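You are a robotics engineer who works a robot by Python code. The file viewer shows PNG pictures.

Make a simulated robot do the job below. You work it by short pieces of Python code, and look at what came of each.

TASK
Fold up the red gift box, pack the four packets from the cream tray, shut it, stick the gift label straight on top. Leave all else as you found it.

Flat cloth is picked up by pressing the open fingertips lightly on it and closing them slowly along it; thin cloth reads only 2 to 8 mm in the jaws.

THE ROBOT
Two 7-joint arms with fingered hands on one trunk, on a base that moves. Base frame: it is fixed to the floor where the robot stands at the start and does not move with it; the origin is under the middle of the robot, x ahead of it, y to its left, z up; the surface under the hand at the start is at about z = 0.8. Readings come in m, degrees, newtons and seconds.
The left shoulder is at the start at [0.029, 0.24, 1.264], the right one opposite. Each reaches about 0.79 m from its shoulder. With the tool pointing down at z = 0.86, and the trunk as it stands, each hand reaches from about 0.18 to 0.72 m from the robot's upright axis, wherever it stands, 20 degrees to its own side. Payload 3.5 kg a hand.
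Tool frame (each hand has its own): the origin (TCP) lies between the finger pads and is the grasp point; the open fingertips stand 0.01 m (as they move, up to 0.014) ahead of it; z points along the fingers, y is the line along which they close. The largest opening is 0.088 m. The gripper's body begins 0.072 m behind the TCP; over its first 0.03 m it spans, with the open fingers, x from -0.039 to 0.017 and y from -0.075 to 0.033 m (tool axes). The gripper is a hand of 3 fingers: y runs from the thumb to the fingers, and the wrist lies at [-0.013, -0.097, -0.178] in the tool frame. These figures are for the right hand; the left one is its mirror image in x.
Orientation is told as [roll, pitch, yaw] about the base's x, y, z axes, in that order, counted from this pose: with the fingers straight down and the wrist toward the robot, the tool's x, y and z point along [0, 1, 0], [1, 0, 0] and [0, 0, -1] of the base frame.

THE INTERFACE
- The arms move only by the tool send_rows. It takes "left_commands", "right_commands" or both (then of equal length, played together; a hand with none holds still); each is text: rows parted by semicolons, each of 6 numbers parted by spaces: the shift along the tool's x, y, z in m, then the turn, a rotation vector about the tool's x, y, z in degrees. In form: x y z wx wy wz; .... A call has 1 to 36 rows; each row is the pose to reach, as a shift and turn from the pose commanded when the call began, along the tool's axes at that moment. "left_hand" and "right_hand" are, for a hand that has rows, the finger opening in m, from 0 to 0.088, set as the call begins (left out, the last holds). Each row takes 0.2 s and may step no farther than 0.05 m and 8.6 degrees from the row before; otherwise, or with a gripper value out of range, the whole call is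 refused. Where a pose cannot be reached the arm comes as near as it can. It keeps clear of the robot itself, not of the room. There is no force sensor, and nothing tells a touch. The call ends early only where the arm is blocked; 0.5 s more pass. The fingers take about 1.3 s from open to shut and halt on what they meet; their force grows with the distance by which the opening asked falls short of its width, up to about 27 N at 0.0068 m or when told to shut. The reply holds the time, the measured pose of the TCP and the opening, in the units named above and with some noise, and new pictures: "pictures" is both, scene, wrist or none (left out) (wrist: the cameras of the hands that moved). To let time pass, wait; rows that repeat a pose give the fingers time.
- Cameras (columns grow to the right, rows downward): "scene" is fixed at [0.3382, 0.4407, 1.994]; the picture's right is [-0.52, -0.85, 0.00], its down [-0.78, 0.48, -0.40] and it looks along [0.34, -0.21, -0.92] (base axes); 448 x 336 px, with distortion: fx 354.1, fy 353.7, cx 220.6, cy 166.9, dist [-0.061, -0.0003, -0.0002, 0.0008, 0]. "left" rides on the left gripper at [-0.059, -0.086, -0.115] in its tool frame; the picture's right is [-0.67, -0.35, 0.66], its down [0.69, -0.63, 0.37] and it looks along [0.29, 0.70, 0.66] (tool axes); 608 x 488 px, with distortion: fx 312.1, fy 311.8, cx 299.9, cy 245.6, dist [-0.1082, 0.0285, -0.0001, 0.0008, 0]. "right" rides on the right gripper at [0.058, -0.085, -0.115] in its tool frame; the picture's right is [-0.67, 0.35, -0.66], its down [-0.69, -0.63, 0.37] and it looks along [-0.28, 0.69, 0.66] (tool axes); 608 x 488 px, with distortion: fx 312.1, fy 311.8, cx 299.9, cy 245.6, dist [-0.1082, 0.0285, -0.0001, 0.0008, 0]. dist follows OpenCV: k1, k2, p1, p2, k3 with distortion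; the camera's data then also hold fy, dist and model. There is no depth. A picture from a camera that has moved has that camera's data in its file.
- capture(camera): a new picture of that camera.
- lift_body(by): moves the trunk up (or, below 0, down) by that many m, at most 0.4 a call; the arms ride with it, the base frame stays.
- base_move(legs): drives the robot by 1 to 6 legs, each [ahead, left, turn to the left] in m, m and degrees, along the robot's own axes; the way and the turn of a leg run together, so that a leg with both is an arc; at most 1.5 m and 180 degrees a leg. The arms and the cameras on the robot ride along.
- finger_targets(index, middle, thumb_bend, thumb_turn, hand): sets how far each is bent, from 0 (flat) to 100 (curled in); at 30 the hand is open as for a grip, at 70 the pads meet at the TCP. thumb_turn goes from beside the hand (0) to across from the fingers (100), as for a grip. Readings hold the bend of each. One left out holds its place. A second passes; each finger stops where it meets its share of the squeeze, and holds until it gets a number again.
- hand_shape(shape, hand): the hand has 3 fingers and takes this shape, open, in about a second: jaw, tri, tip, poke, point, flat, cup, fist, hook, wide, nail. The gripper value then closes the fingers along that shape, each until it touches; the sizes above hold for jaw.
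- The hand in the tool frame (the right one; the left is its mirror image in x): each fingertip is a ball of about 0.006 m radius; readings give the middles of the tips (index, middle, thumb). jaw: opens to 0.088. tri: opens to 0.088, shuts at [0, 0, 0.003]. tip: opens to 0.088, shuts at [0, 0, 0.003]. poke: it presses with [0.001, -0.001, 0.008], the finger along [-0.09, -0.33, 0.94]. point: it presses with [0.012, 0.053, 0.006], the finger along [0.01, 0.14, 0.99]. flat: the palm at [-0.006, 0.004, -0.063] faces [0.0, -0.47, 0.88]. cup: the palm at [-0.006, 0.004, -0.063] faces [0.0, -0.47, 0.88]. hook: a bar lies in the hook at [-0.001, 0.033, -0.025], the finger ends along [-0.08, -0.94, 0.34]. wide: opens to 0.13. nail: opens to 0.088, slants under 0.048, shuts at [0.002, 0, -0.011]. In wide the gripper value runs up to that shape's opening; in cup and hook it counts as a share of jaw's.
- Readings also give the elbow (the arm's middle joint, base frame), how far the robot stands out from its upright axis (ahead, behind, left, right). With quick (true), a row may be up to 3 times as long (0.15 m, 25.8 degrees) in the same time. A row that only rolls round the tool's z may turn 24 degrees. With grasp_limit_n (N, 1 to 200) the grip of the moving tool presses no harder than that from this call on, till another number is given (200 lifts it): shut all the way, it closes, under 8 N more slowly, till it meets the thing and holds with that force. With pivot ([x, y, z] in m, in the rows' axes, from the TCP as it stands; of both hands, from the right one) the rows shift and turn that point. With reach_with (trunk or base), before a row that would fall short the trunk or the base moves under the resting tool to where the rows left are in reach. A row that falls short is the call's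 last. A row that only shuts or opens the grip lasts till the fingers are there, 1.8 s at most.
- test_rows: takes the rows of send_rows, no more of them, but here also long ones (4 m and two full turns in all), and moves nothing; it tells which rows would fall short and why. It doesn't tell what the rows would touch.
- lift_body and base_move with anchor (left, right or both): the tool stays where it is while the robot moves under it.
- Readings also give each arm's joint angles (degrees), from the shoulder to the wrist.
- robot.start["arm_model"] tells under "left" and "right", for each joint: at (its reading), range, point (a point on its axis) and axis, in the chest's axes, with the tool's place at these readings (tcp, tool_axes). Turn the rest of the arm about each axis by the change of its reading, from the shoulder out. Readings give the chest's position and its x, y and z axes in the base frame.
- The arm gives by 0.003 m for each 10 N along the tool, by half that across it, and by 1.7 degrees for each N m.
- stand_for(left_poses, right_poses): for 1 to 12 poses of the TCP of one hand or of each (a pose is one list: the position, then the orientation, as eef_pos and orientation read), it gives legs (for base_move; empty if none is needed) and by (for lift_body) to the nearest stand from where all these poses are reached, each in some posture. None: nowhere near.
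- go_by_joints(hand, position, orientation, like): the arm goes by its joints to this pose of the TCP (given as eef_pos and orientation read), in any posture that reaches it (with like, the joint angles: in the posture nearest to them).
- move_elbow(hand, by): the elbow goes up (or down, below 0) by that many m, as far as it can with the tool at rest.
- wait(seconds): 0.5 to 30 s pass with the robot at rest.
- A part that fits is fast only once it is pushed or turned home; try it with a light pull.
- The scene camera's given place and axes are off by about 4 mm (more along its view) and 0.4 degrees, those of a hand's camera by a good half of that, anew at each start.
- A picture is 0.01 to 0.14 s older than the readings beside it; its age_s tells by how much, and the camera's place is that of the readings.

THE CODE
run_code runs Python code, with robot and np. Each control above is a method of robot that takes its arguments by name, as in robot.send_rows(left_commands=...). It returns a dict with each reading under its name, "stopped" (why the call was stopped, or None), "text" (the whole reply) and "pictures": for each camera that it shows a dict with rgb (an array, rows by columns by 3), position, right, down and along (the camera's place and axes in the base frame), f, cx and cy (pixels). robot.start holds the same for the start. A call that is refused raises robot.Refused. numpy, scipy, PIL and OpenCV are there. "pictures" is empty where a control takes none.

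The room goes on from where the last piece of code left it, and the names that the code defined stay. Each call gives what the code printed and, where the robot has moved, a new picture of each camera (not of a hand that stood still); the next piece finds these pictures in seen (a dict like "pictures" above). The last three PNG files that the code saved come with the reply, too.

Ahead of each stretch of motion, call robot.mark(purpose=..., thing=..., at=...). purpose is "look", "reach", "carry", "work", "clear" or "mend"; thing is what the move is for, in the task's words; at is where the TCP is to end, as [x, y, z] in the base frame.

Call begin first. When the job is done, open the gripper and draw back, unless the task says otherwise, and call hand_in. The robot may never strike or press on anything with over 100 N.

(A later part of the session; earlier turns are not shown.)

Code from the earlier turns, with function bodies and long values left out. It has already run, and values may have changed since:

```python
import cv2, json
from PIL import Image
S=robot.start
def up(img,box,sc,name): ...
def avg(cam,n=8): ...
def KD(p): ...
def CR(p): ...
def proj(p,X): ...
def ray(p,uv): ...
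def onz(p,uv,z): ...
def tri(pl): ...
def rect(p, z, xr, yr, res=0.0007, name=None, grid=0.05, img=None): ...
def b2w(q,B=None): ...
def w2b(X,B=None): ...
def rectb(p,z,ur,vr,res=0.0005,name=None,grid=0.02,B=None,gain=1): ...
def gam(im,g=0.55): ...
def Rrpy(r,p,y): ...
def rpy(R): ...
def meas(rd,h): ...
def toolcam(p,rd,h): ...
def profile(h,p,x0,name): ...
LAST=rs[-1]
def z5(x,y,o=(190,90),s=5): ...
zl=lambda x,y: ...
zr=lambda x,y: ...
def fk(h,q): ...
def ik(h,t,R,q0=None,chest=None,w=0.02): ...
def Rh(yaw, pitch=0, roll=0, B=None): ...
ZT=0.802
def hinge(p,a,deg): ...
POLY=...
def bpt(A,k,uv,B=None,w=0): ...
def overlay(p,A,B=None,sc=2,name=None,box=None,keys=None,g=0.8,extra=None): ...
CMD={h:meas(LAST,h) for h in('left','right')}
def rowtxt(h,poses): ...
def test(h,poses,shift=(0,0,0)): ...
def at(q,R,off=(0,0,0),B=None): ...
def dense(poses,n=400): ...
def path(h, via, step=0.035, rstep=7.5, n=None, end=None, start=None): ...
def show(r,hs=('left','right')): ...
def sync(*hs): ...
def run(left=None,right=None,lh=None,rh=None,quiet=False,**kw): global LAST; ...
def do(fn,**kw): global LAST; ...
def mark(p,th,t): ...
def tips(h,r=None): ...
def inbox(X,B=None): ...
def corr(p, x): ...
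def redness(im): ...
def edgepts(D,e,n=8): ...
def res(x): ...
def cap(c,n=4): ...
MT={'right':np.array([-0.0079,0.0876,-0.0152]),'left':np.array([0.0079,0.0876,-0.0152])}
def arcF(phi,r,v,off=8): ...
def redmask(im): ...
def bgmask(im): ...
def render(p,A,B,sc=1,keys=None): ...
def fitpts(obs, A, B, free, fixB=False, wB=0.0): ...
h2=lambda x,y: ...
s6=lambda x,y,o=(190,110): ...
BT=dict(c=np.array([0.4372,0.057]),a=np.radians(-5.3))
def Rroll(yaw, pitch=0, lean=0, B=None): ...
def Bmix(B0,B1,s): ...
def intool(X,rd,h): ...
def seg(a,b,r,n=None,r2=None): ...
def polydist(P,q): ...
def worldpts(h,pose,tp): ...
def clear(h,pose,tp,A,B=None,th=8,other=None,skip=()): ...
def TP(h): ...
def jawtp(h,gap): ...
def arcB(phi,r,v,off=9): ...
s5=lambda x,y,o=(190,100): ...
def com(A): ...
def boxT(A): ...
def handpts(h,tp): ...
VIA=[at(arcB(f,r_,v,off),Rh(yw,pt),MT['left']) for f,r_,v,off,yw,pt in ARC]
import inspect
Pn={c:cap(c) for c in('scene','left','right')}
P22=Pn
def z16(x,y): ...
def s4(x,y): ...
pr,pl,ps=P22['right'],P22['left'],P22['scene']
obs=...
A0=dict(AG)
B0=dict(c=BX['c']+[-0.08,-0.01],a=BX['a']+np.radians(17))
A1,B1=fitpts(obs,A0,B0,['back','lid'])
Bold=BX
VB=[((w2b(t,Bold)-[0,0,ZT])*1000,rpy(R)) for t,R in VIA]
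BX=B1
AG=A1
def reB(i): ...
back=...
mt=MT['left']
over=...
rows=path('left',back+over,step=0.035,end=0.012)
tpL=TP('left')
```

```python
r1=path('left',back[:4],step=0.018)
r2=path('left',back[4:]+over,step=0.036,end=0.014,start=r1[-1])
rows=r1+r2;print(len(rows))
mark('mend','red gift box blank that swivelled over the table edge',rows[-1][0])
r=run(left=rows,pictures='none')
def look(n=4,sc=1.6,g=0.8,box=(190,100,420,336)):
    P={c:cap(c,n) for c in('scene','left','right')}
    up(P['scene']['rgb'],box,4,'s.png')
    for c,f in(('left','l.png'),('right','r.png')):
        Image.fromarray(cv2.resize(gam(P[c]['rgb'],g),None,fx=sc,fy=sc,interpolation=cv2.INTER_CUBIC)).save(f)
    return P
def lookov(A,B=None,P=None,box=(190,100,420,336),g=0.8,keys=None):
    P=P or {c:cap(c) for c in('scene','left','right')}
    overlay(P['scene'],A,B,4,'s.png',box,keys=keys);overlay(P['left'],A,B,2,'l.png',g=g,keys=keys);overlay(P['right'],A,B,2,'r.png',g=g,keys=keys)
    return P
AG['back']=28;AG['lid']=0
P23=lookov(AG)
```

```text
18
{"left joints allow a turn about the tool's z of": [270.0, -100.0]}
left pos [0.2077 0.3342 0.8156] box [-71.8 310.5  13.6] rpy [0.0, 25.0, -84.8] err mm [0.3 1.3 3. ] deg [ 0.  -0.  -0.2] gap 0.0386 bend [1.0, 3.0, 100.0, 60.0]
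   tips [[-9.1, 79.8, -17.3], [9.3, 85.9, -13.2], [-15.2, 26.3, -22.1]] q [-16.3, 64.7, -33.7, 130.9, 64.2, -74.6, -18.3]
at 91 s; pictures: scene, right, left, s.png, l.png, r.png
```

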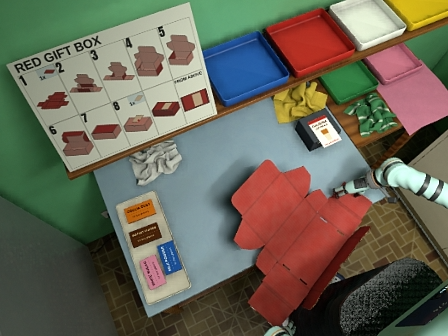

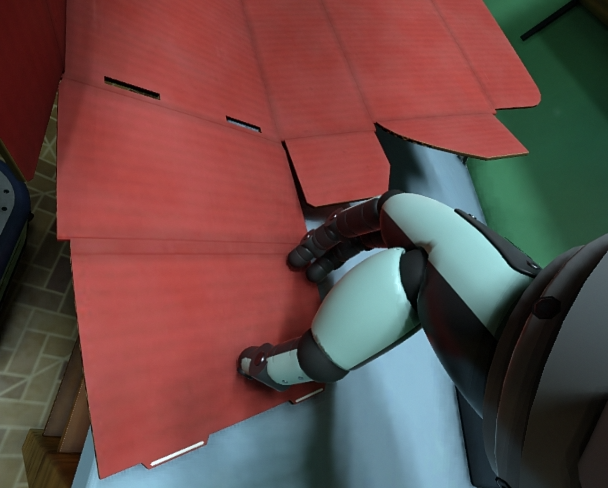

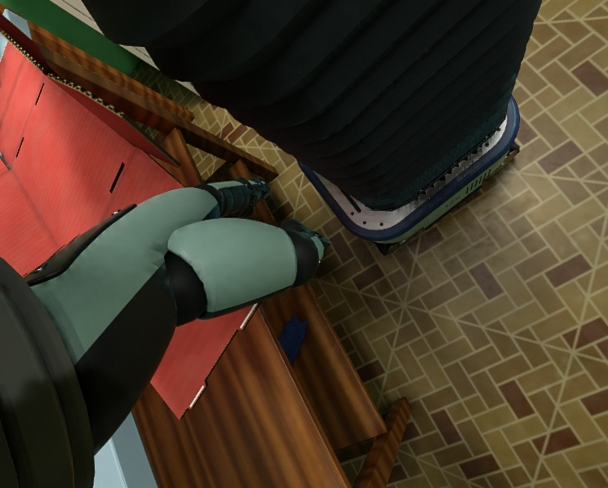

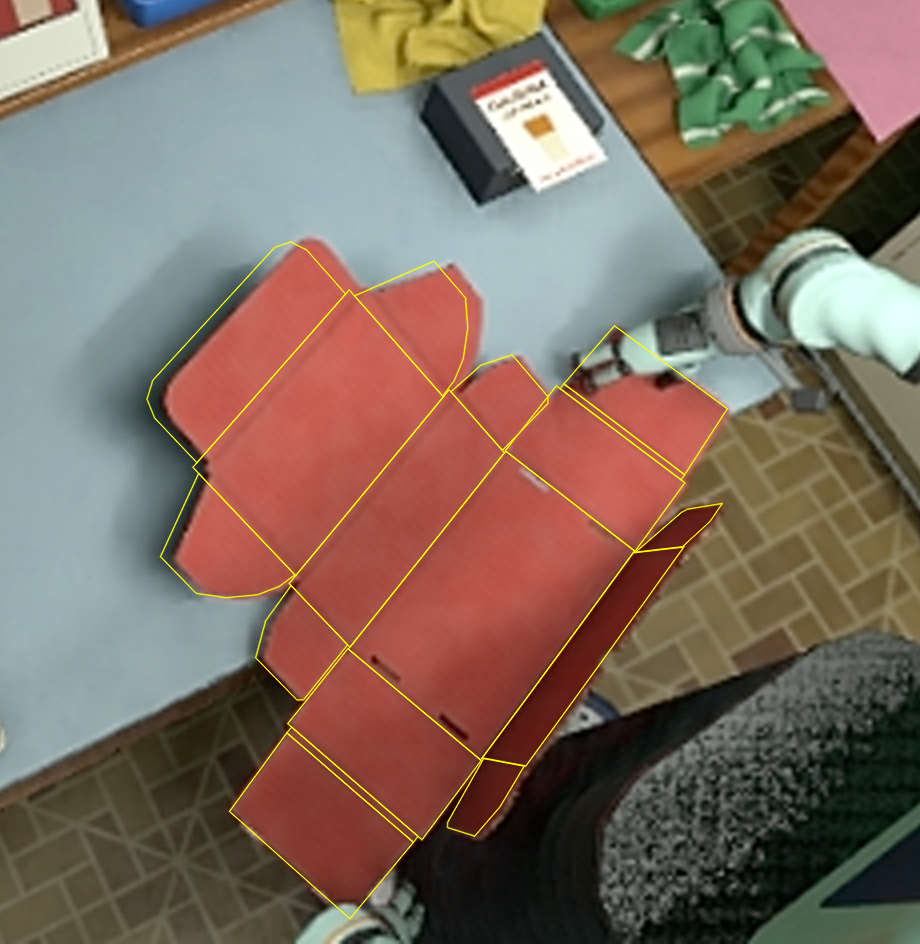

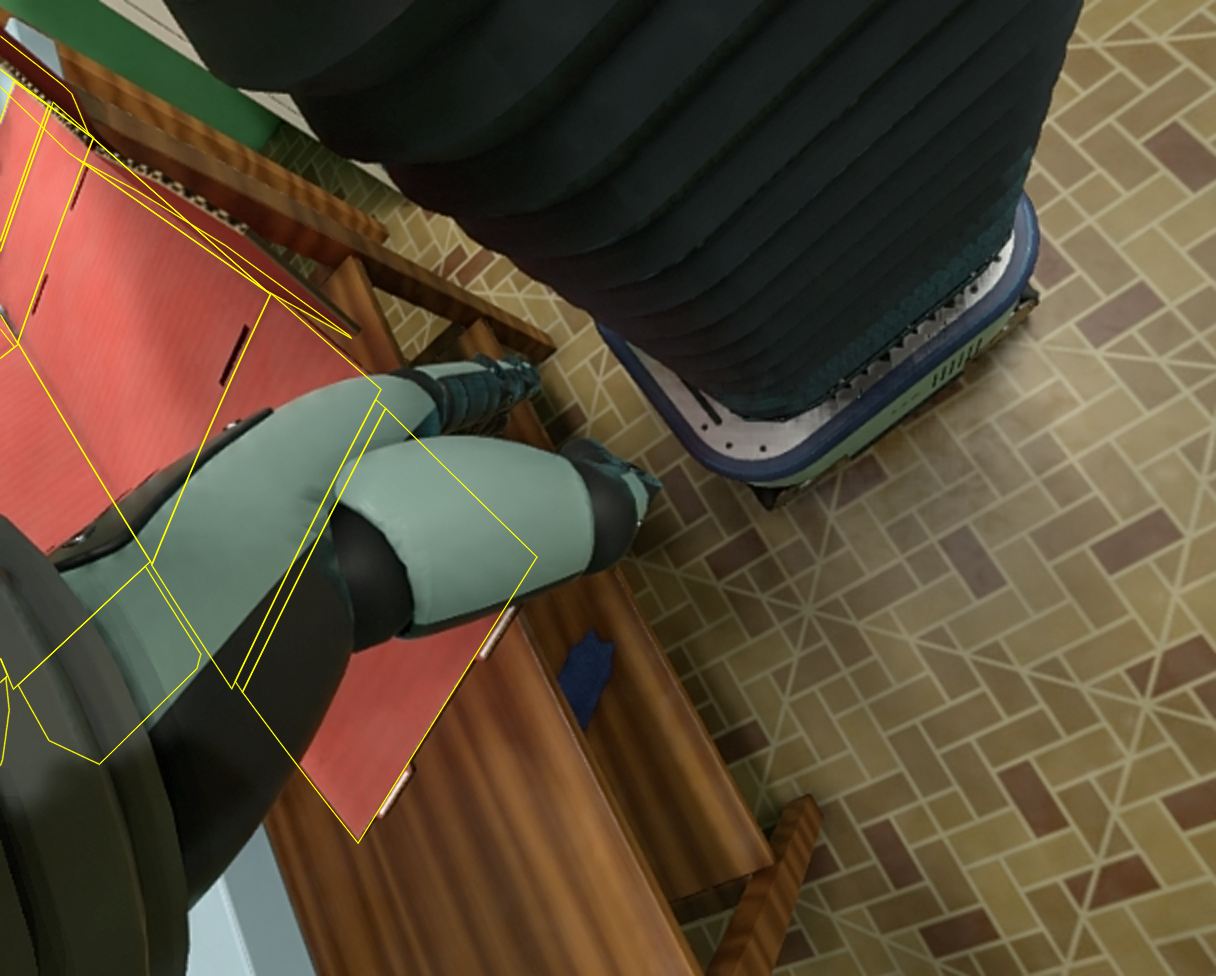

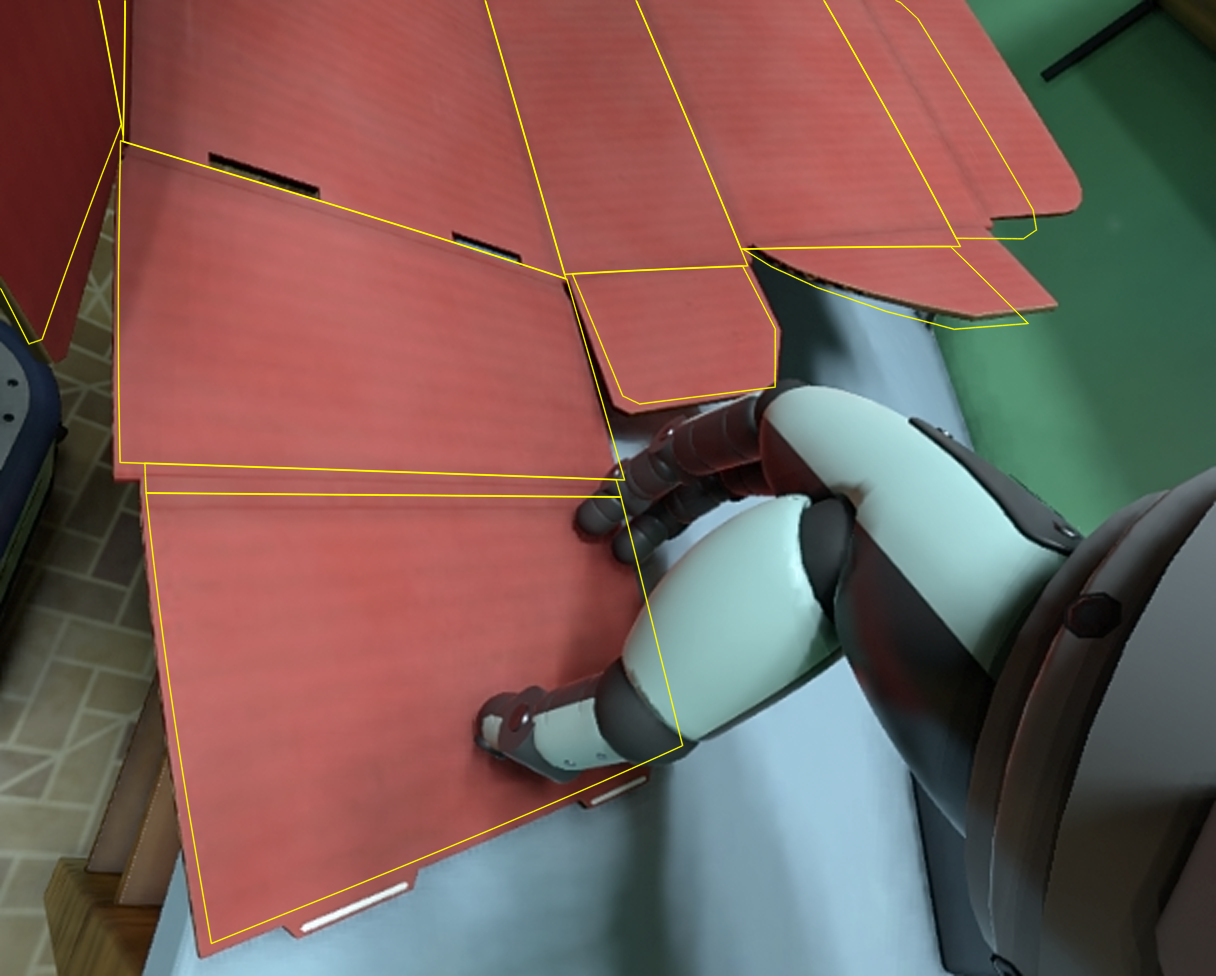

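```python
show(LAST)
am=S['arm_model']['left']
print([ (j['range']) for j in am['joints']] if 'joints' in am else am)
ps=P23['scene'];pr=P23['right']
def z2(x,y): return np.array([(x+0.5)/2-0.5,(y+0.5)/2-0.5])
obs=[(pr,z2(201,957),'inR',(-60.5,-275)),(pr,z2(114,477),'outR',(-68,-192)),
(pr,z2(210,158),'base',(-49,-107)),(pr,z2(319,193),'base',(-21.5,-107)),(pr,z2(453,236),'base',(21.5,-107)),(pr,z2(521,259),'base',(49,-107)),
(P23['left'],z2(360,838),'inL',(60.5,275)),(P23['left'],z2(245,326),'base',(-49,107)),(P23['left'],z2(223,383),'base',(-21.5,107)),
(pr,z2(990,226),'lid',(274,-102)),(pr,z2(752,246),'lid',(146,-102)),(ps,s4(208,461),'lid',(274,102))]
A2,B2=fitpts(obs,AG,BX,['back','lid','outL'])
print([inbox(x,B2) for x in tips('left')],[inbox(x,B2) for x in tips('right')])
```

```text
left pos [0.2077 0.3342 0.8156] box [-71.8 310.5  13.6] rpy [0.0, 25.0, -84.8] err mm [0.3 1.3 3. ] deg [ 0.  -0.  -0.2] gap 0.0386 bend [1.0, 3.0, 100.0, 60.0]
   tips [[-9.1, 79.8, -17.3], [9.3, 85.9, -13.2], [-15.2, 26.3, -22.1]] q [-16.3, 64.7, -33.7, 130.9, 64.2, -74.6, -18.3]
right pos [ 0.4595 -0.1526  0.8116] box [  22.7 -229.4    9.6] rpy [-0.3, -0.2, 60.5] err mm [-2.1  2.5  7.6] deg [ 0.  -0.4 -0. ] gap 0.0524 bend [47.0, 46.0, 47.0, 99.0]
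   tips [[4.9, 32.4, 3.0], [-9.8, 33.0, 2.2], [1.7, -33.6, 1.7]] q [13.4, 35.8, -28.0, 95.4, 76.7, -66.6, -19.6]
{'at': [22.57, -6.85, -15.65, 133.22, 57.27, -162.82, 84.74], 'range': [[-66.0, 170.0], [-23.0, 147.0], [-147.0, 147.0], [2.0, 144.0], [-164.0, 164.0], [-164.0, 164.0], [-172.0, 172.0]], 'point': [[0.0376, 0.1738, 0.001], [0.0453, 0.2407, 0.0025], [0.0771, 0.228, -0.0811], [0.1758, 0.1876, -0.2652], [0.2343, 0.1611, -0.194], [0.3073, 0.1268, -0.0171], [0.3421, 0.1267, -0.0597]], 'axis': [[0.0005, -0.9555, -0.2949], [0.9227, -0.1132, 0.3685], [-0.3523, 0.1405, 0.9253], [-0.3997, -0.9166, -0.013], [-0.3754, 0.1766, -0.9099], [-0.9841, -0.0794, -0.1591], [-0.6334, 0.0005, 0.7738]], 'slides': [False, False, False, False, False, False, False], 'tcp': [0.4112, 0.114, -0.1909], 'tool_axes': [[0.0, 1.0, -0.0006], [0.9992, 0.0, 0.0401], [0.0401, -0.0006, -0.9992]]}
c [0.37   0.0568] yaw 17.03 {'back': 32.9, 'lid': 0.4, 'outL': -1.3} res [1.1 0.7 0.5 0.3 0.1 0.4 1.3 1.5 3.1 0.8 1.2 3.2]
[array([-99.1, 236.7,  -4.4]), array([-81.9, 229.2, -10.7]), array([-95.6, 283.4,  22.5])] [array([  44.4, -200.6,    6.7]), array([  55. , -210.8,    7.6]), array([  -1.3, -248.3,    7.8])]
at 91 s; pictures: none, as the robot has not moved
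```

```python
BX=B2;AG=A2
piv=np.array([0.4595,-0.1526])
def rotB(B,deg,p):
    a=np.radians(deg);M=np.array([[np.cos(a),-np.sin(a)],[np.sin(a),np.cos(a)]]);return dict(c=p+M@(B['c']-p),a=B['a']+a)
via=[]
for d,z in((0,-14),(-5,-13),(-11,-11.5),(-17.3,-11)):
    Bd=rotB(BX,d,piv);via.append(at((-70,227,z),Rh(-100,25,B=Bd),MT['left'],B=Bd))
rows=path('left',via[:1],step=0.007)+path('left',via[1:],step=0.018,end=0.008,start=via[0])
print(len(rows),test('left',rows))
Bt=rotB(BX,-17.3,piv);print(Bt)
tR,RR=CMD['right']
rr=[(tR+[-0.001,0.001,0.0025],RR),(tR+[-0.002,0.002,0.0045],RR)]
mark('mend','red gift box blank, back onto the table',rows[-1][0])
r=run(left=rows,right=rr,pictures='none')
P24=lookov(AG,Bt)
```

```text
12 ['every row is in reach']
{'c': array([0.4363, 0.0739]), 'a': np.float64(-0.004631802230676774)}
{"left joints allow a turn about the tool's z of": [230.0, -140.0], "right joints allow a turn about the tool's z of": [90.0, -230.0]}
left pos [0.3778 0.3854 0.8159] box [103.7 311.9  13.9] rpy [0.0, 24.9, -100.2] err mm [3.5 0.6 0.3] deg [-0.1  0.   0.1] gap 0.0383 bend [2.0, 3.0, 100.0, 59.0]
   tips [[-9.1, 79.8, -17.3], [7.9, 86.0, -13.4], [-15.2, 26.3, -22.1]] q [12.5, 61.1, -36.4, 102.7, 91.5, -83.5, -46.8]
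right pos [ 0.4598 -0.1502  0.8127] box [  25.2 -224.2   10.7] rpy [-0.4, -0.3, 60.5] err mm [0.2 2.9 4.2] deg [ 0.1 -0.5 -0. ] gap 0.0543 bend [44.0, 45.0, 47.0, 98.0]
   tips [[4.7, 34.9, 3.1], [-9.8, 33.0, 2.2], [2.6, -35.9, 2.5]] q [13.0, 35.8, -28.1, 96.3, 75.9, -66.6, -18.9]
at 95 s; pictures: scene, left, s.png, l.png, r.png
```

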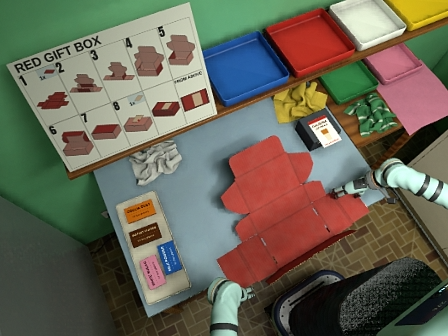

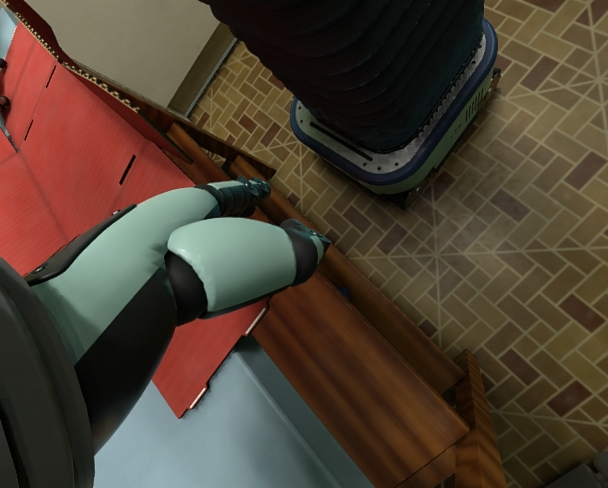

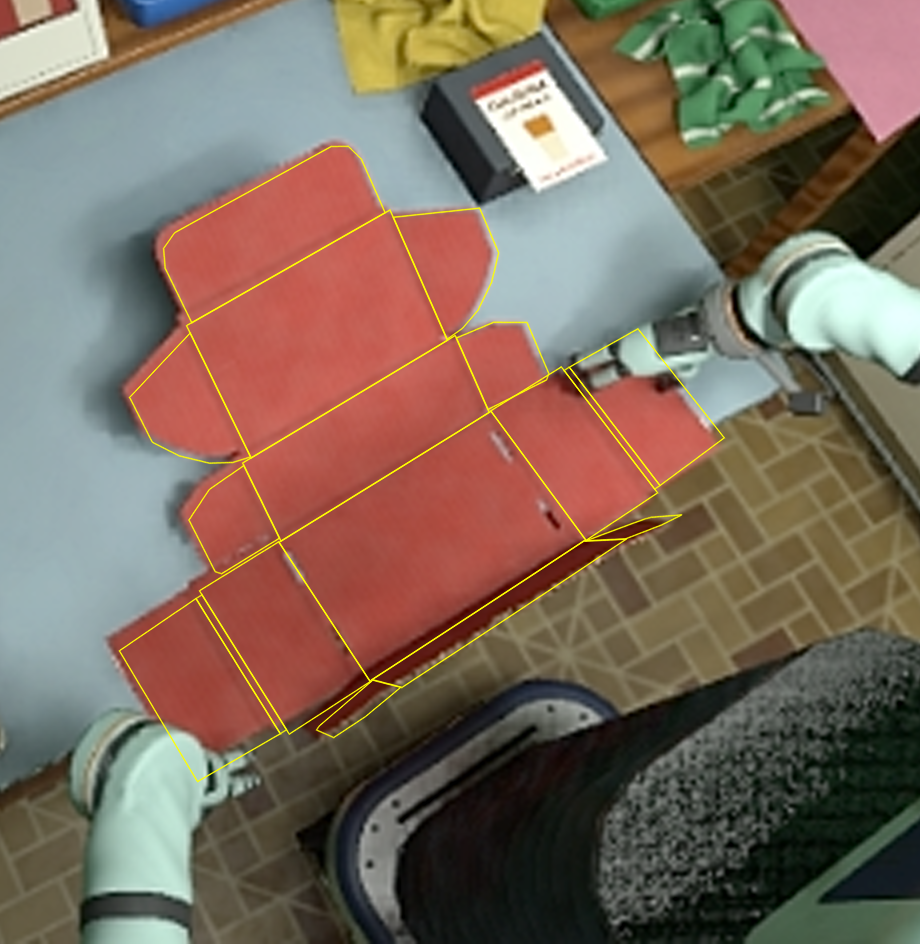

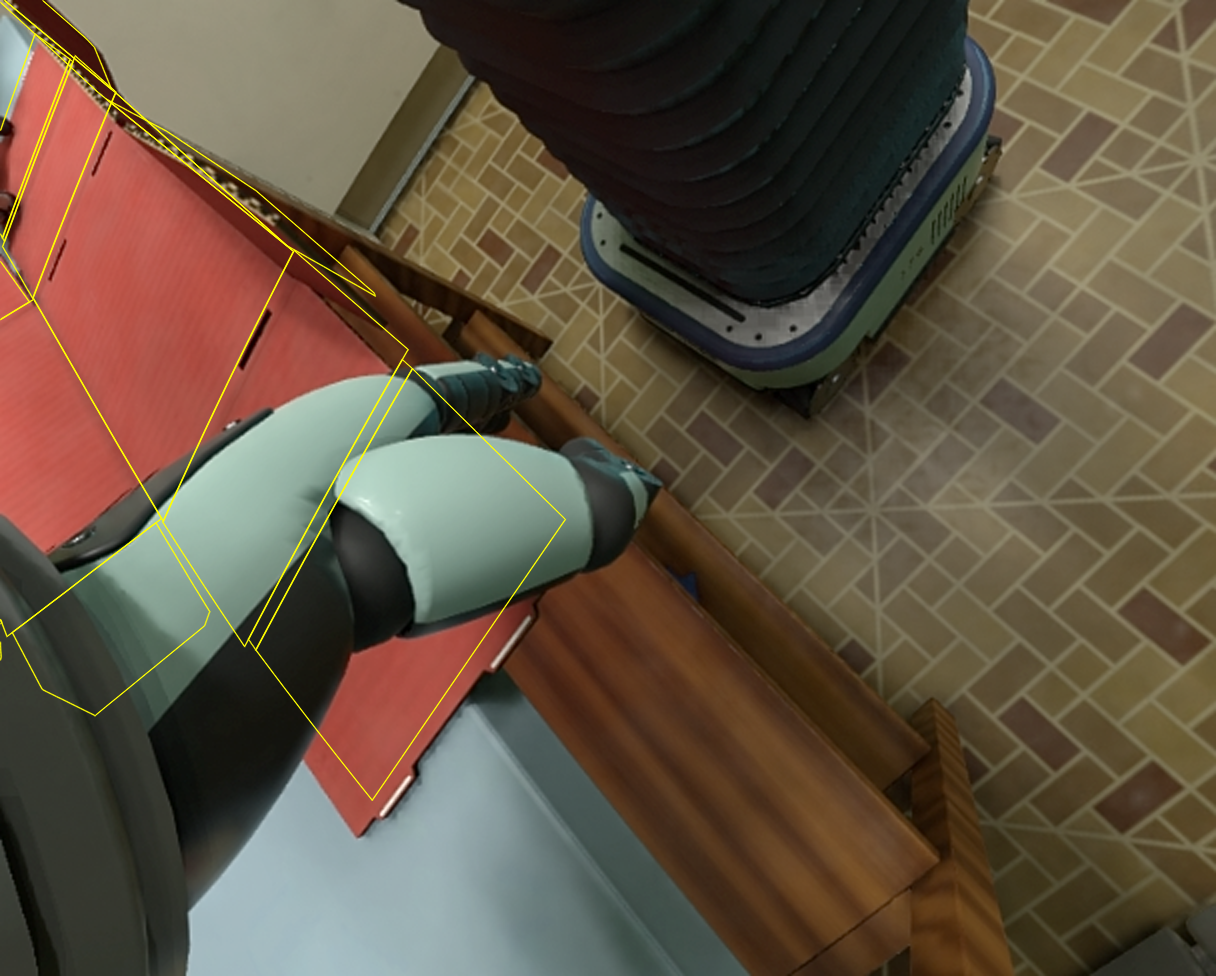

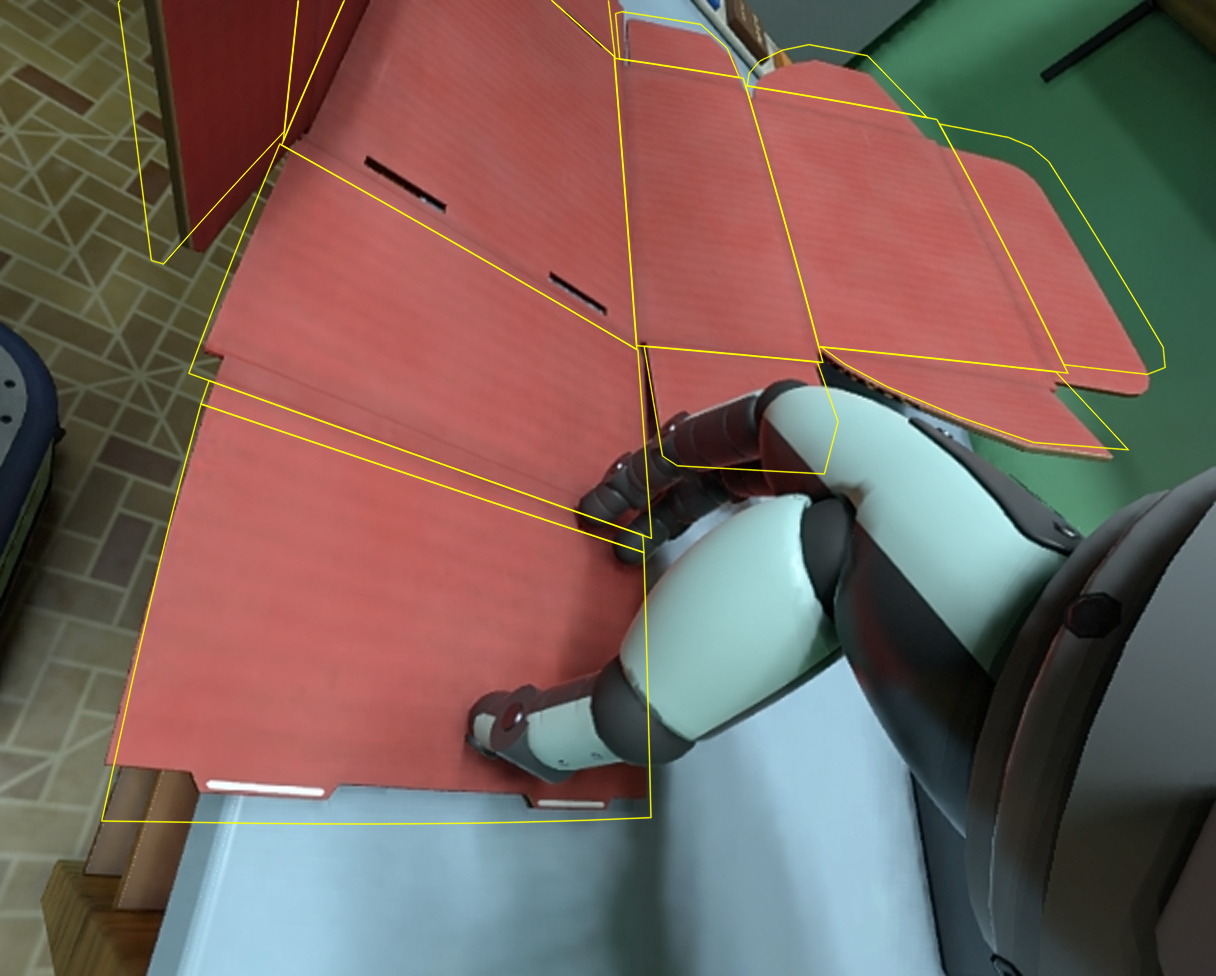

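```python
ps=P24['scene'];pr=P24['right'];pl=P24['left']
obs=[(pr,z2(104,764),'inR',(-60.5,-275)),(pr,z2(205,350),'outR',(-68,-192)),
(pr,z2(365,160),'base',(-49,-107)),(pr,z2(446,209),'base',(-21.5,-107)),(pr,z2(550,276),'base',(21.5,-107)),(pr,z2(606,312),'base',(49,-107)),
(pl,z2(361,836),'inL',(60.5,275)),(pl,z2(268,312),'base',(-49,107)),(pl,z2(241,369),'base',(-21.5,107)),
(pr,z2(1057,383),'lid',(274,-102)),(pr,z2(823,352),'lid',(146,-102)),(ps,s4(186,322),'lid',(274,102))]
A2,B2=fitpts(obs,AG,Bt,['back','lid','outL'])
BX=B2;AG=A2;AG['outL']=0
def edge_u(v,B=None):
    B=B or BX
    a=w2b(b2w([0,v/1000,0],B),BT)[0];b=w2b(b2w([0.1,v/1000,0],B),BT)[0]
    return (-0.022-a)/(b-a)*100
print([(v,round(edge_u(v))) for v in(-275,-230,-112,0,112,192,275)])
print([inbox(x,B2) for x in tips('left')],[inbox(x,B2) for x in tips('right')])
holdR=at((6,-234,9.5),Rh(34))
for b in(33,60,90,120,135,146):
    print(b,clear('right',holdR,jawtp('right',0.088),dict(AG,back=b,lid=0),th=14,skip=('inR','spR','outR'))[:4])
print(test('right',[holdR]))
```

```text
c [0.442  0.0798] yaw -1.65 {'back': 31.1, 'lid': 0.9, 'outL': -0.8} res [1.  0.7 0.6 1.  0.5 0.2 0.7 1.2 2.1 1.3 2.5 7.4]
[(-275, -42), (-230, -39), (-112, -32), (0, -25), (112, -18), (192, -12), (275, -7)]
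[array([-93.8, 226.2,  -4. ]), array([-77.5, 219.7, -10.2]), array([-92.9, 273.1,  22.9])] [array([  36.6, -196.3,    7.8]), array([  48.5, -204.8,    8.7]), array([   5.4, -259.9,    8. ])]
33 [(3, 'index', 'table'), (3, 'middle', 'table'), (4, 'thumb', 'table')]
60 [(3, 'index', 'table'), (3, 'middle', 'table'), (4, 'thumb', 'table')]
90 [(3, 'index', 'table'), (3, 'middle', 'table'), (4, 'thumb', 'table')]
120 [(3, 'index', 'table'), (3, 'middle', 'table'), (4, 'thumb', 'table')]
135 [(3, 'index', 'table'), (3, 'middle', 'table'), (4, 'thumb', 'table')]
146 [(3, 'index', 'table'), (3, 'middle', 'table'), (4, 'thumb', 'table')]
['every row is in reach']
at 95 s; pictures: scene
```

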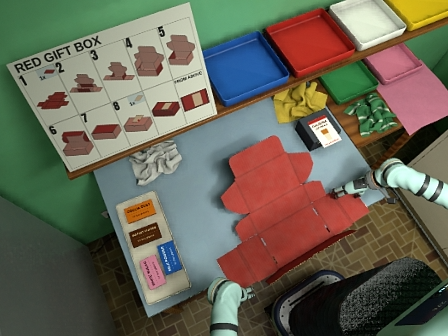

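```python
holdR=at((14,-232,9.5),Rh(42))
for b in(33,60,90,120,135,146):
    print(b,[c for c in clear('right',holdR,jawtp('right',0.088),dict(AG,back=b,lid=0),th=14,skip=('inR','spR','outR')) if c[2]!='table'][:4])
```

```text
33 []
60 []
90 []
120 []
135 []
146 []
at 95 s; pictures: none, as the robot has not moved
```

```python
IT=np.array([-0.009,0.080,-0.017]);tpL=np.array([[-9,80,-17],[9,86,-13],[-15,26,-22.]])
def mincl(h,pose,tp,A,B=None,skipparts=(),skip=()):
    c=[x for x in clear(h,pose,tp,A,B,th=30,skip=skip) if x[1] not in skipparts]
    return c[0] if c else (30,)
q=np.array(LAST['left_joint angles'])
for th in(40,55,70,85,100,115,130,146):
    best=[]
    for v in(90,70,50,25,0):
        for yaw in(-75,-90,-105,-120):
            for pitch in(-12,0,15):
                p=at(arcB(th,76,v,8),Rh(yaw,pitch),IT)
                c=mincl('left',p,tpL,dict(AG,back=th,lid=0),skipparts=('index',))
                ci=mincl('left',p,tpL,dict(AG,back=th,lid=0))
                if c[0]>=5 and ci[0]>=-1:
                    qq,res,_=ik('left',p[0],p[1],q)
                    if res<1: best.append((v,yaw,pitch,c[0]))
    print(th,sorted(best)[:12])
```

```text
40 []
55 []
70 []
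85 [(0, -120, 15, 12), (25, -120, 0, 12), (25, -120, 15, 12), (50, -120, 0, 12), (50, -120, 15, 12), (70, -120, 0, 12), (70, -120, 15, 12), (90, -120, 15, 12), (90, -105, 0, 5)]
100 [(0, -120, 0, 10), (0, -120, 15, 11), (25, -120, 0, 10), (25, -120, 15, 11), (50, -120, 0, 10), (50, -120, 15, 11), (70, -120, 0, 10), (70, -120, 15, 11), (90, -120, 0, 10), (90, -120, 15, 11), (90, -105, 0, 5), (90, -105, 15, 6)]
115 []
130 []
146 []
at 95 s; pictures: none, as the robot has not moved
```

```python
def allcl(h,pose,tp,A,B=None,panels=None):
    T=boxT(A);out={}
    for k,(X,r) in worldpts(h,pose,tp).items():
        qq=w2b(X,B)-[0,0,ZT];b=(1e9,)
        for pn in (panels or POLY):
            Ti=np.linalg.inv(T[pn]);l=(qq@Ti[:3,:3].T+Ti[:3,3])*1000;d=polydist(POLY[pn],l)-r;i=d.argmin()
            if d[i]<b[0]: b=(round(float(d[i]),1),pn,tuple(int(x) for x in l[i].round()))
        out[k]=b
    return out
PN=['back','lid','tuck','ebL','flapL','outL','base']
for th in(40,55,70,85,100,115,130,146):
    res=[]
    for v in(90,70,40,10):
        for yaw in(-80,-95,-110,-125):
            for pitch in(-12,0,15):
                p=at(arcB(th,74,v,9),Rh(yaw,pitch),IT)
                c=allcl('left',p,tpL,dict(AG,back=th,lid=0),panels=PN)
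                oth=min(c[k][0] for k in('thumb','palm','wrist','cam'));fi=min(c['index'],c['middle'])
                if oth>=4 and fi[0]>=-3.5:
                    qq,rs,_=ik('left',p[0],p[1],q)
                    if rs<1: res.append((v,yaw,pitch,oth,fi[0],fi[2][:2]))
    print(th,sorted(res)[:9])
```

```text
40 []
55 []
70 []
85 [(10, -125, 15, 16.1, 0.1, (140, 10)), (40, -125, 15, 16.1, 0.1, (140, 40)), (40, -110, 0, 6.3, 0.1, (140, 40)), (70, -125, 15, 16.1, 0.1, (140, 70)), (70, -110, 0, 7.1, 0.1, (140, 70)), (90, -125, 15, 16.1, 0.1, (140, 90)), (90, -110, 0, 9.3, 0.1, (140, 90))]
100 [(10, -125, 0, 24.4, -0.2, (140, 10)), (10, -125, 15, 25.4, -0.2, (140, 10)), (10, -110, -12, 4.8, -0.2, (140, 10)), (10, -110, 0, 7.3, -0.2, (140, 10)), (10, -110, 15, 9.1, -0.2, (140, 10)), (40, -125, 0, 24.4, -0.2, (140, 40)), (40, -125, 15, 25.4, -0.2, (140, 40)), (40, -110, -12, 4.8, -0.2, (140, 40)), (40, -110, 0, 7.3, -0.2, (140, 40))]
115 [(10, -125, 0, 23.3, -0.5, (140, 10)), (10, -125, 15, 28.7, -0.5, (140, 10)), (10, -110, 0, 7.6, -0.5, (140, 10)), (10, -110, 15, 13.7, -0.5, (140, 10)), (40, -125, 0, 23.3, -0.5, (140, 40)), (40, -125, 15, 28.7, -0.5, (140, 40)), (40, -110, 0, 7.6, -0.5, (140, 40)), (40, -110, 15, 13.7, -0.5, (140, 40)), (70, -125, 0, 23.3, -0.5, (140, 70))]
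130 [(10, -125, -12, 11.3, -0.8, (141, 10)), (10, -125, 0, 20.5, -0.8, (141, 10)), (10, -125, 15, 29.9, -0.8, (141, 10)), (10, -110, 0, 7.2, -0.8, (141, 10)), (10, -110, 15, 17.3, -0.8, (141, 10)), (10, -95, 15, 4.3, -0.8, (141, 10)), (40, -125, -12, 11.3, -0.8, (141, 40)), (40, -125, 0, 20.5, -0.8, (141, 40)), (40, -125, 15, 29.9, -0.8, (141, 40))]
146 [(10, -125, -12, 4.0, -1.0, (141, 10)), (10, -125, 0, 15.8, -1.0, (141, 10)), (10, -125, 15, 28.2, -1.0, (141, 10)), (10, -110, 0, 6.1, -1.0, (141, 10)), (10, -110, 15, 19.6, -1.0, (141, 10)), (10, -95, 15, 10.1, -1.0, (141, 10)), (40, -125, -12, 4.0, -1.0, (141, 40)), (40, -125, 0, 15.8, -1.0, (141, 40)), (40, -125, 15, 28.2, -1.0, (141, 40))]
at 95 s; pictures: none, as the robot has not moved
```

```python
def trace(h,rows,tp,A,key,th0,panels,lim=175,st=1.0):
    th=th0;out=[]
    for p in rows:
        while th<lim:
            c=allcl(h,p,tp,dict(A,**{key:th}),panels=panels);k=min(c,key=lambda k:c[k][0])
            if c[k][0]>=-0.3: break
            th+=st
        out.append(th);print(inbox(p[0],BX).round(0),round(th),k,c[k],{kk:c[kk][0] for kk in c if kk!=k and c[kk][0]<8})
    return out
mt=MT['left']
goL=[at((-88,228,6),Rh(-100,24),mt),at((-60,238,24),Rh(-98,18),mt),at((60,232,24),Rh(-90,4),mt),at((150,190,26),Rh(-82,-6),mt),at((178,205,12),Rh(-82,-9))]
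lift=[at((180,175,12),Rh(-86,-12)),at((175,170,33),Rh(-92,-14)),at((162,166,55),Rh(-98,-12)),at((146,158,66),Rh(-106,-6))]
arc=[at(arcB(f,r_,v,9),Rh(y,p),IT) for f,r_,v,y,p in((86,82,70,-116,4),(101,77,45,-119,8),(116,75,25,-119,10),(131,73,15,-117,12),(149,71,12,-114,14))]
goL[3]=at((140,265,22),Rh(-84,-5))
ra=path('left',goL,step=0.04,end=0.02)
rb=path('left',lift+arc,step=0.014,start=ra[-1])
print(len(ra),len(rb),test('left',ra+rb[:36-len(ra)]),test('left',ra[::2]+rb[::2]+rb[-1:]))
for p in ra: print(inbox(p[0],BX).round(0),clear('left',p,tpL,AG,th=6)[:3])
_=trace('left',rb,tpL,dict(AG,lid=0),'back',31,['back','lid','tuck','ebL','flapL'])
```

```text
9 17 ['left hand would fall short: row 7, 8, 9, 10, 11, 12, 13, 14, 15, 16 (row 7: the arm is stretched; short by 0.027 m and 2.0 degrees; another posture of the arm reaches the last pose; with reach_with the robot looks for a place from which the rows are in reach)'] ['left hand would fall short: row 4, 5, 6, 7, 8, 9 (row 4: the arm is stretched; short by 0.025 m and 2.0 degrees; another posture of the arm reaches the last pose; with reach_with the robot looks for a place from which the rows are in reach)']
[-68. 322.  37.] []
[-30. 324.  35.] []
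[  8. 323.  24.] []
[ 47. 319.  17.] []
[ 85. 307.  18.] []
[118. 285.  21.] []
[146. 258.  22.] []
[167. 227.  17.] [(-6, 'middle', 'flapL', (201, 173, -4)), (-1, 'index', 'flapL', (179, 162, -6))]
[178. 205.  12.] [(-9, 'index', 'flapL', (192, 162, -2)), (-6, 'middle', 'flapL', (212, 171, -4))]
[179. 191.  12.] 42 index (1.3, 'flapL', (198, 176, -10)) {'palm': 2.7}
[180. 177.  12.] 45 palm (0.6, 'flapL', (200, 173, -14)) {'index': 3.7}
[178. 172.  22.] 49 palm (1.3, 'flapL', (205, 170, -15)) {'index': 4.2}
[174. 170.  35.] 53 palm (-0.2, 'flapL', (212, 169, -13)) {'index': 2.4}
[168. 168.  47.] 58 palm (0.5, 'flapL', (217, 167, -14)) {'index': 2.8}
[159. 165.  58.] 63 palm (0.8, 'flapL', (220, 162, -14)) {'index': 2.9}
[149. 160.  65.] 68 palm (0.6, 'flapL', (221, 153, -14)) {'index': 2.3, 'thumb': 6.1}
[139. 152.  67.] 74 index (1.1, 'lid', (161, 81, -10)) {'thumb': 4.7, 'palm': 3.7}
[130. 143.  68.] 83 index (0.8, 'lid', (151, 74, -10)) {}
[121. 132.  69.] 91 index (0.9, 'lid', (146, 64, -10)) {}
[114. 120.  70.] 97 index (0.4, 'back', (144, 53, -9)) {}
[106. 109.  70.] 103 index (-0.2, 'back', (143, 42, -9)) {}
[98. 98. 69.] 111 index (0.8, 'back', (142, 31, -10)) {}
[87. 90. 66.] 119 index (-0.2, 'back', (141, 23, -9)) {}
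[75. 84. 62.] 129 index (0.6, 'back', (140, 16, -10)) {}
[63. 83. 55.] 139 index (-0.0, 'back', (139, 14, -9)) {'middle': 5.2}
[53. 83. 46.] 150 index (0.2, 'back', (138, 12, -9)) {'middle': 2.8}
at 95 s; pictures: scene
```

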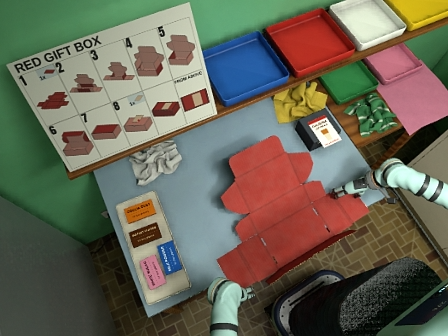

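```python
def pl_(p): return [float(x) for x in list(p[0])+list(rpy(p[1]))]
try:
    r=robot.stand_for(left_poses=[pl_(p) for p in (ra[-1],rb[1],rb[4],rb[7],rb[10],rb[-1])],right_poses=[pl_(holdR)])
    print(r['text'] if 'text' in r else r)
except Exception as e: print(e)
print(LAST['chest position'],LAST['chest axes'])
print([k for k in LAST.keys()])
q=np.array(LAST['left_joint angles'])
for p in ra[5:]+rb:
    q,rs,el=ik('left',p[0],p[1],q);print(inbox(p[0],BX).round(0),q.round(0),round(rs,1))
```

```text
legs: [[0.0, 0.0, -15.0]]
by: -0.2
[0.04, 0.031, 1.2639] [[0.9993, -0.0001, -0.0374], [0.0001, 1.0, -0.001], [0.0374, 0.001, 0.9993]]
['stopped', 'text', 'clock', 'left_eef_pos', 'left_orientation', 'left_finger_gap', 'left_shape', 'left_bend', 'left_fingertips', 'left_joint angles', 'left_elbow', 'right_eef_pos', 'right_orientation', 'right_finger_gap', 'right_shape', 'right_bend', 'right_fingertips', 'right_joint angles', 'right_elbow', "left joints allow a turn about the tool's z of", "right joints allow a turn about the tool's z of", 'trunk travel left (down, up)', 'robot x, y, heading', 'stands out', 'chest position', 'chest axes', 'pictures']
[118. 285.  21.] [ 49.  32. -20.  21. 114. -97. -82.] 0.2
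[146. 258.  22.] [ 55.  29. -33.  11. 126. -91. -87.] 10.1
[167. 227.  17.] [ 57.  28. -55.  11. 146. -83. -89.] 18.5
[178. 205.  12.] [ 58.  26. -68.  11. 159. -79. -91.] 23.2
[179. 191.  12.] [ 59.  25. -72.  11. 163. -79. -91.] 24.3
[180. 177.  12.] [ 59.  24. -72.  11. 164. -79. -92.] 26.7
[178. 172.  22.] [ 60.  24. -70.  11. 164. -84. -92.] 29.3
[174. 170.  35.] [ 61.  25. -69.  11. 164. -88. -92.] 27.1
[168. 168.  47.] [ 62.  25. -69.  11. 164. -92. -90.] 22.1
[159. 165.  58.] [ 63.  24. -71.  11. 164. -96. -89.] 16.1
[149. 160.  65.] [  65.   23.  -74.   11.  163. -100.  -89.] 7.9
[139. 152.  67.] [ 66.  25. -77.  20. 159. -98. -88.] 0.0
[130. 143.  68.] [ 67.  31. -81.  37. 152. -89. -85.] 0.0
[121. 132.  69.] [ 68.  34. -83.  46. 147. -85. -82.] 0.0
[114. 120.  70.] [ 68.  35. -85.  51. 144. -81. -80.] 0.0
[106. 109.  70.] [ 69.  35. -86.  56. 141. -78. -77.] 0.0
[98. 98. 69.] [ 69.  36. -87.  60. 139. -75. -75.] 0.0
[87. 90. 66.] [ 70.  37. -89.  65. 136. -72. -72.] 0.0
[75. 84. 62.] [ 70.  38. -90.  70. 132. -67. -68.] 0.0
[63. 83. 55.] [ 70.  39. -92.  74. 128. -63. -64.] 0.0
[53. 83. 46.] [ 69.  40. -94.  77. 124. -60. -61.] 0.0
at 95 s; pictures: scene
```

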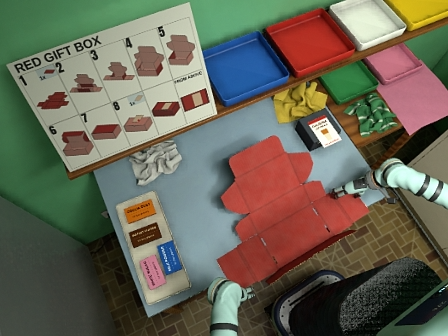

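```python
goL=[at((-88,228,6),Rh(-100,24),mt),at((-60,238,24),Rh(-98,18),mt),at((60,232,24),Rroll(-88,4,-4),mt),at((138,262,20),Rroll(-80,-5,-9)),at((172,208,12),Rroll(-77,-8,-12))]
lift=[at((175,176,12),Rroll(-80,-10,-12)),at((172,169,33),Rroll(-87,-11,-11)),at((162,165,55),Rroll(-96,-9,-8)),at((146,157,66),Rroll(-106,-4,-3))]
ra=path('left',goL,step=0.04,end=0.02)
rb=path('left',lift+arc,step=0.014,start=ra[-1])
print(len(ra),len(rb),test('left',ra+rb[:36-len(ra)]))
for p in ra: print(inbox(p[0],BX).round(0),clear('left',p,tpL,AG,th=6)[:3])
_=trace('left',rb,tpL,dict(AG,lid=0),'back',31,['back','lid','tuck','ebL','flapL'])
q=np.array(LAST['left_joint angles'])
for p in ra[5:]+rb[:9]:
    q,rs,el=ik('left',p[0],p[1],q);print(inbox(p[0],BX).round(0),q.round(0),round(rs,1))
```

```text
9 17 ['every row is in reach']
[-68. 321.  37.] []
[-32. 324.  35.] []
[  6. 322.  24.] []
[ 43. 319.  16.] []
[ 80. 308.  17.] []
[112. 286.  19.] []
[140. 259.  20.] []
[161. 230.  16.] [(-4, 'middle', 'flapL', (191, 168, -4)), (2, 'index', 'flapL', (172, 160, -6))]
[172. 208.  12.] [(-8, 'middle', 'flapL', (200, 160, -2)), (-7, 'index', 'flapL', (180, 155, -3))]
[174. 194.  12.] 42 index (0.2, 'flapL', (181, 164, -9)) {'middle': 2.2, 'palm': 3.9}
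[175. 180.  12.] 47 palm (0.5, 'flapL', (184, 173, -7)) {'index': 1.3}
[174. 172.  20.] 53 palm (0.6, 'flapL', (189, 166, -14)) {'index': 3.8}
[172. 169.  33.] 58 palm (1.0, 'flapL', (201, 174, -14)) {'index': 5.2}
[168. 167.  46.] 62 palm (1.3, 'flapL', (210, 172, -15)) {'index': 4.8}
[160. 164.  57.] 66 palm (2.0, 'flapL', (214, 158, -15)) {'index': 4.4}
[150. 160.  64.] 69 palm (0.1, 'flapL', (217, 151, -14)) {'index': 2.1, 'thumb': 5.9}
[140. 152.  67.] 73 index (-0.1, 'flapL', (184, 106, -10)) {'thumb': 2.2, 'palm': -0.1}
[130. 143.  68.] 83 index (1.0, 'lid', (151, 73, -10)) {}
[121. 132.  69.] 91 index (0.9, 'lid', (146, 64, -10)) {}
[114. 120.  70.] 97 index (0.4, 'back', (144, 53, -9)) {}
[106. 109.  70.] 103 index (-0.2, 'back', (143, 42, -9)) {}
[98. 98. 69.] 111 index (0.8, 'back', (142, 31, -10)) {}
[87. 90. 66.] 119 index (-0.2, 'back', (141, 23, -9)) {}
[75. 84. 62.] 129 index (0.6, 'back', (140, 16, -10)) {}
[63. 83. 55.] 139 index (-0.0, 'back', (139, 14, -9)) {'middle': 5.2}
[53. 83. 46.] 150 index (0.2, 'back', (138, 12, -9)) {'middle': 2.8}
[112. 286.  19.] [ 36.  38. -21.  45. 115. -87. -78.] 0.0
[140. 259.  20.] [ 40.  33. -20.  38. 114. -83. -82.] 0.0
[161. 230.  16.] [ 43.  29. -19.  32. 114. -79. -86.] 0.0
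[172. 208.  12.] [ 45.  26. -19.  28. 113. -76. -89.] 0.0
[174. 194.  12.] [ 45.  25. -19.  28. 113. -76. -89.] 0.0
[175. 180.  12.] [ 47.  24. -19.  26. 113. -76. -91.] 0.0
[174. 172.  20.] [ 50.  23. -19.  21. 115. -81. -93.] 0.0
[172. 169.  33.] [ 51.  23. -20.  22. 115. -85. -91.] 0.0
[168. 167.  46.] [ 52.  24. -21.  24. 115. -91. -87.] 0.0
[160. 164.  57.] [ 54.  24. -23.  25. 116. -97. -84.] 0.0
[150. 160.  64.] [  57.   23.  -25.   24.  115. -103.  -80.] 0.0
[140. 152.  67.] [  56.   23.  -28.   29.  114. -107.  -76.] 0.0
[130. 143.  68.] [  55.   23.  -31.   37.  113. -110.  -72.] 0.0
at 95 s; pictures: scene
```

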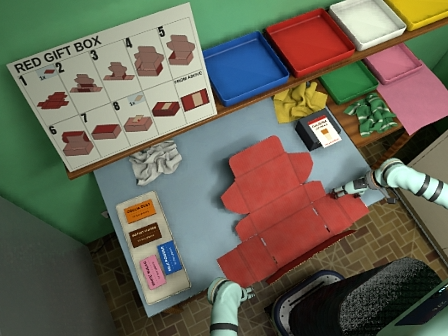

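```python
goL=[at((-88,228,6),Rh(-100,24),mt),at((-60,238,24),Rh(-98,18),mt),at((60,232,24),Rroll(-88,4,-4),mt),at((138,262,10),Rroll(-80,-5,-9)),at((172,208,-1),Rroll(-77,-8,-11))]
lift=[at((177,177,4),Rroll(-80,-10,-11)),at((174,169,30),Rroll(-87,-11,-10)),at((163,165,54),Rroll(-96,-9,-7)),at((147,157,66),Rroll(-106,-4,-2))]
ra=path('left',goL,step=0.038,end=0.016)
rb=path('left',lift+arc,step=0.014,start=ra[-1])
print(len(ra),len(rb),test('left',ra+rb[:36-len(ra)]))
bad=[(inbox(p[0],BX).round(0),clear('left',p,tpL,AG,th=1)[:3]) for p in ra if clear('left',p,tpL,AG,th=1)];print(bad)
k=[i for i,p in enumerate(rb) if inbox(p[0],BX)[0]<116][0]+1
tR,RR=CMD['right'];Rn=Rh(42)
rr=path('right',[(tR+[0,0,0.007],RR),at((14,-232,13.5),Rn)],step=0.008,rstep=6)+[at((14,-232,z),Rn) for z in(9,4,0)]
print(len(rr),k)
if test('left',ra+rb[:k])==['every row is in reach']:
    mark('work','back wall of the red gift box',rb[k-1][0])
    r=run(left=ra+rb[:k],right=rr,rh=0.088,pictures='none')
    print([inbox(x,BX) for x in tips('left')],[inbox(x,BX) for x in tips('right')])
    P25=lookov(dict(AG,back=92,lid=0))
```

```text
10 18 ['every row is in reach']
[(array([172., 208.,  -1.]), [(-1, 'middle', 'flapL', (193, 170, -9))])]
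8 12
{"left joints allow a turn about the tool's z of": [40.0, -180.0], "right joints allow a turn about the tool's z of": [70.0, -250.0]}
left pos [0.5589 0.1948 0.8719] box [113.6 118.3  69.9] rpy [0.1, 7.3, -120.3] err mm [ 0.3  0.  -0.3] deg [-0.  -0.1  0.1] gap 0.0406 bend [0.0, 3.0, 100.0, 59.0]
   tips [[-7.0, 81.3, -20.3], [9.8, 85.8, -13.4], [-15.2, 26.3, -22.1]] q [52.2, 26.7, -41.1, 52.2, 114.6, -105.9, -65.0]
right pos [ 0.4488 -0.1506  0.8114] box [  13.5 -230.1    9.4] rpy [-0.3, -1.4, 40.4] err mm [-0.5  1.9  9.4] deg [ 0.7 -1.3  0. ] gap 0.0762 bend [30.0, 30.0, 38.0, 98.0]
   tips [[5.5, 49.8, 1.4], [-8.5, 50.3, 3.0], [-1.9, -47.2, 0.0]] q [4.7, 30.7, -24.0, 104.2, 54.7, -64.4, 3.6]
[array([67.5, 48.7, 79.7]), array([80.5, 37.4, 72.3]), array([ 86.4, 100.3,  88.5])] [array([  46.8, -192.7,    9.2]), array([  56.5, -202.7,    7.7]), array([ -20.3, -263.1,    8.3])]
at 101 s; pictures: scene, right, left, s.png, l.png, r.png
```

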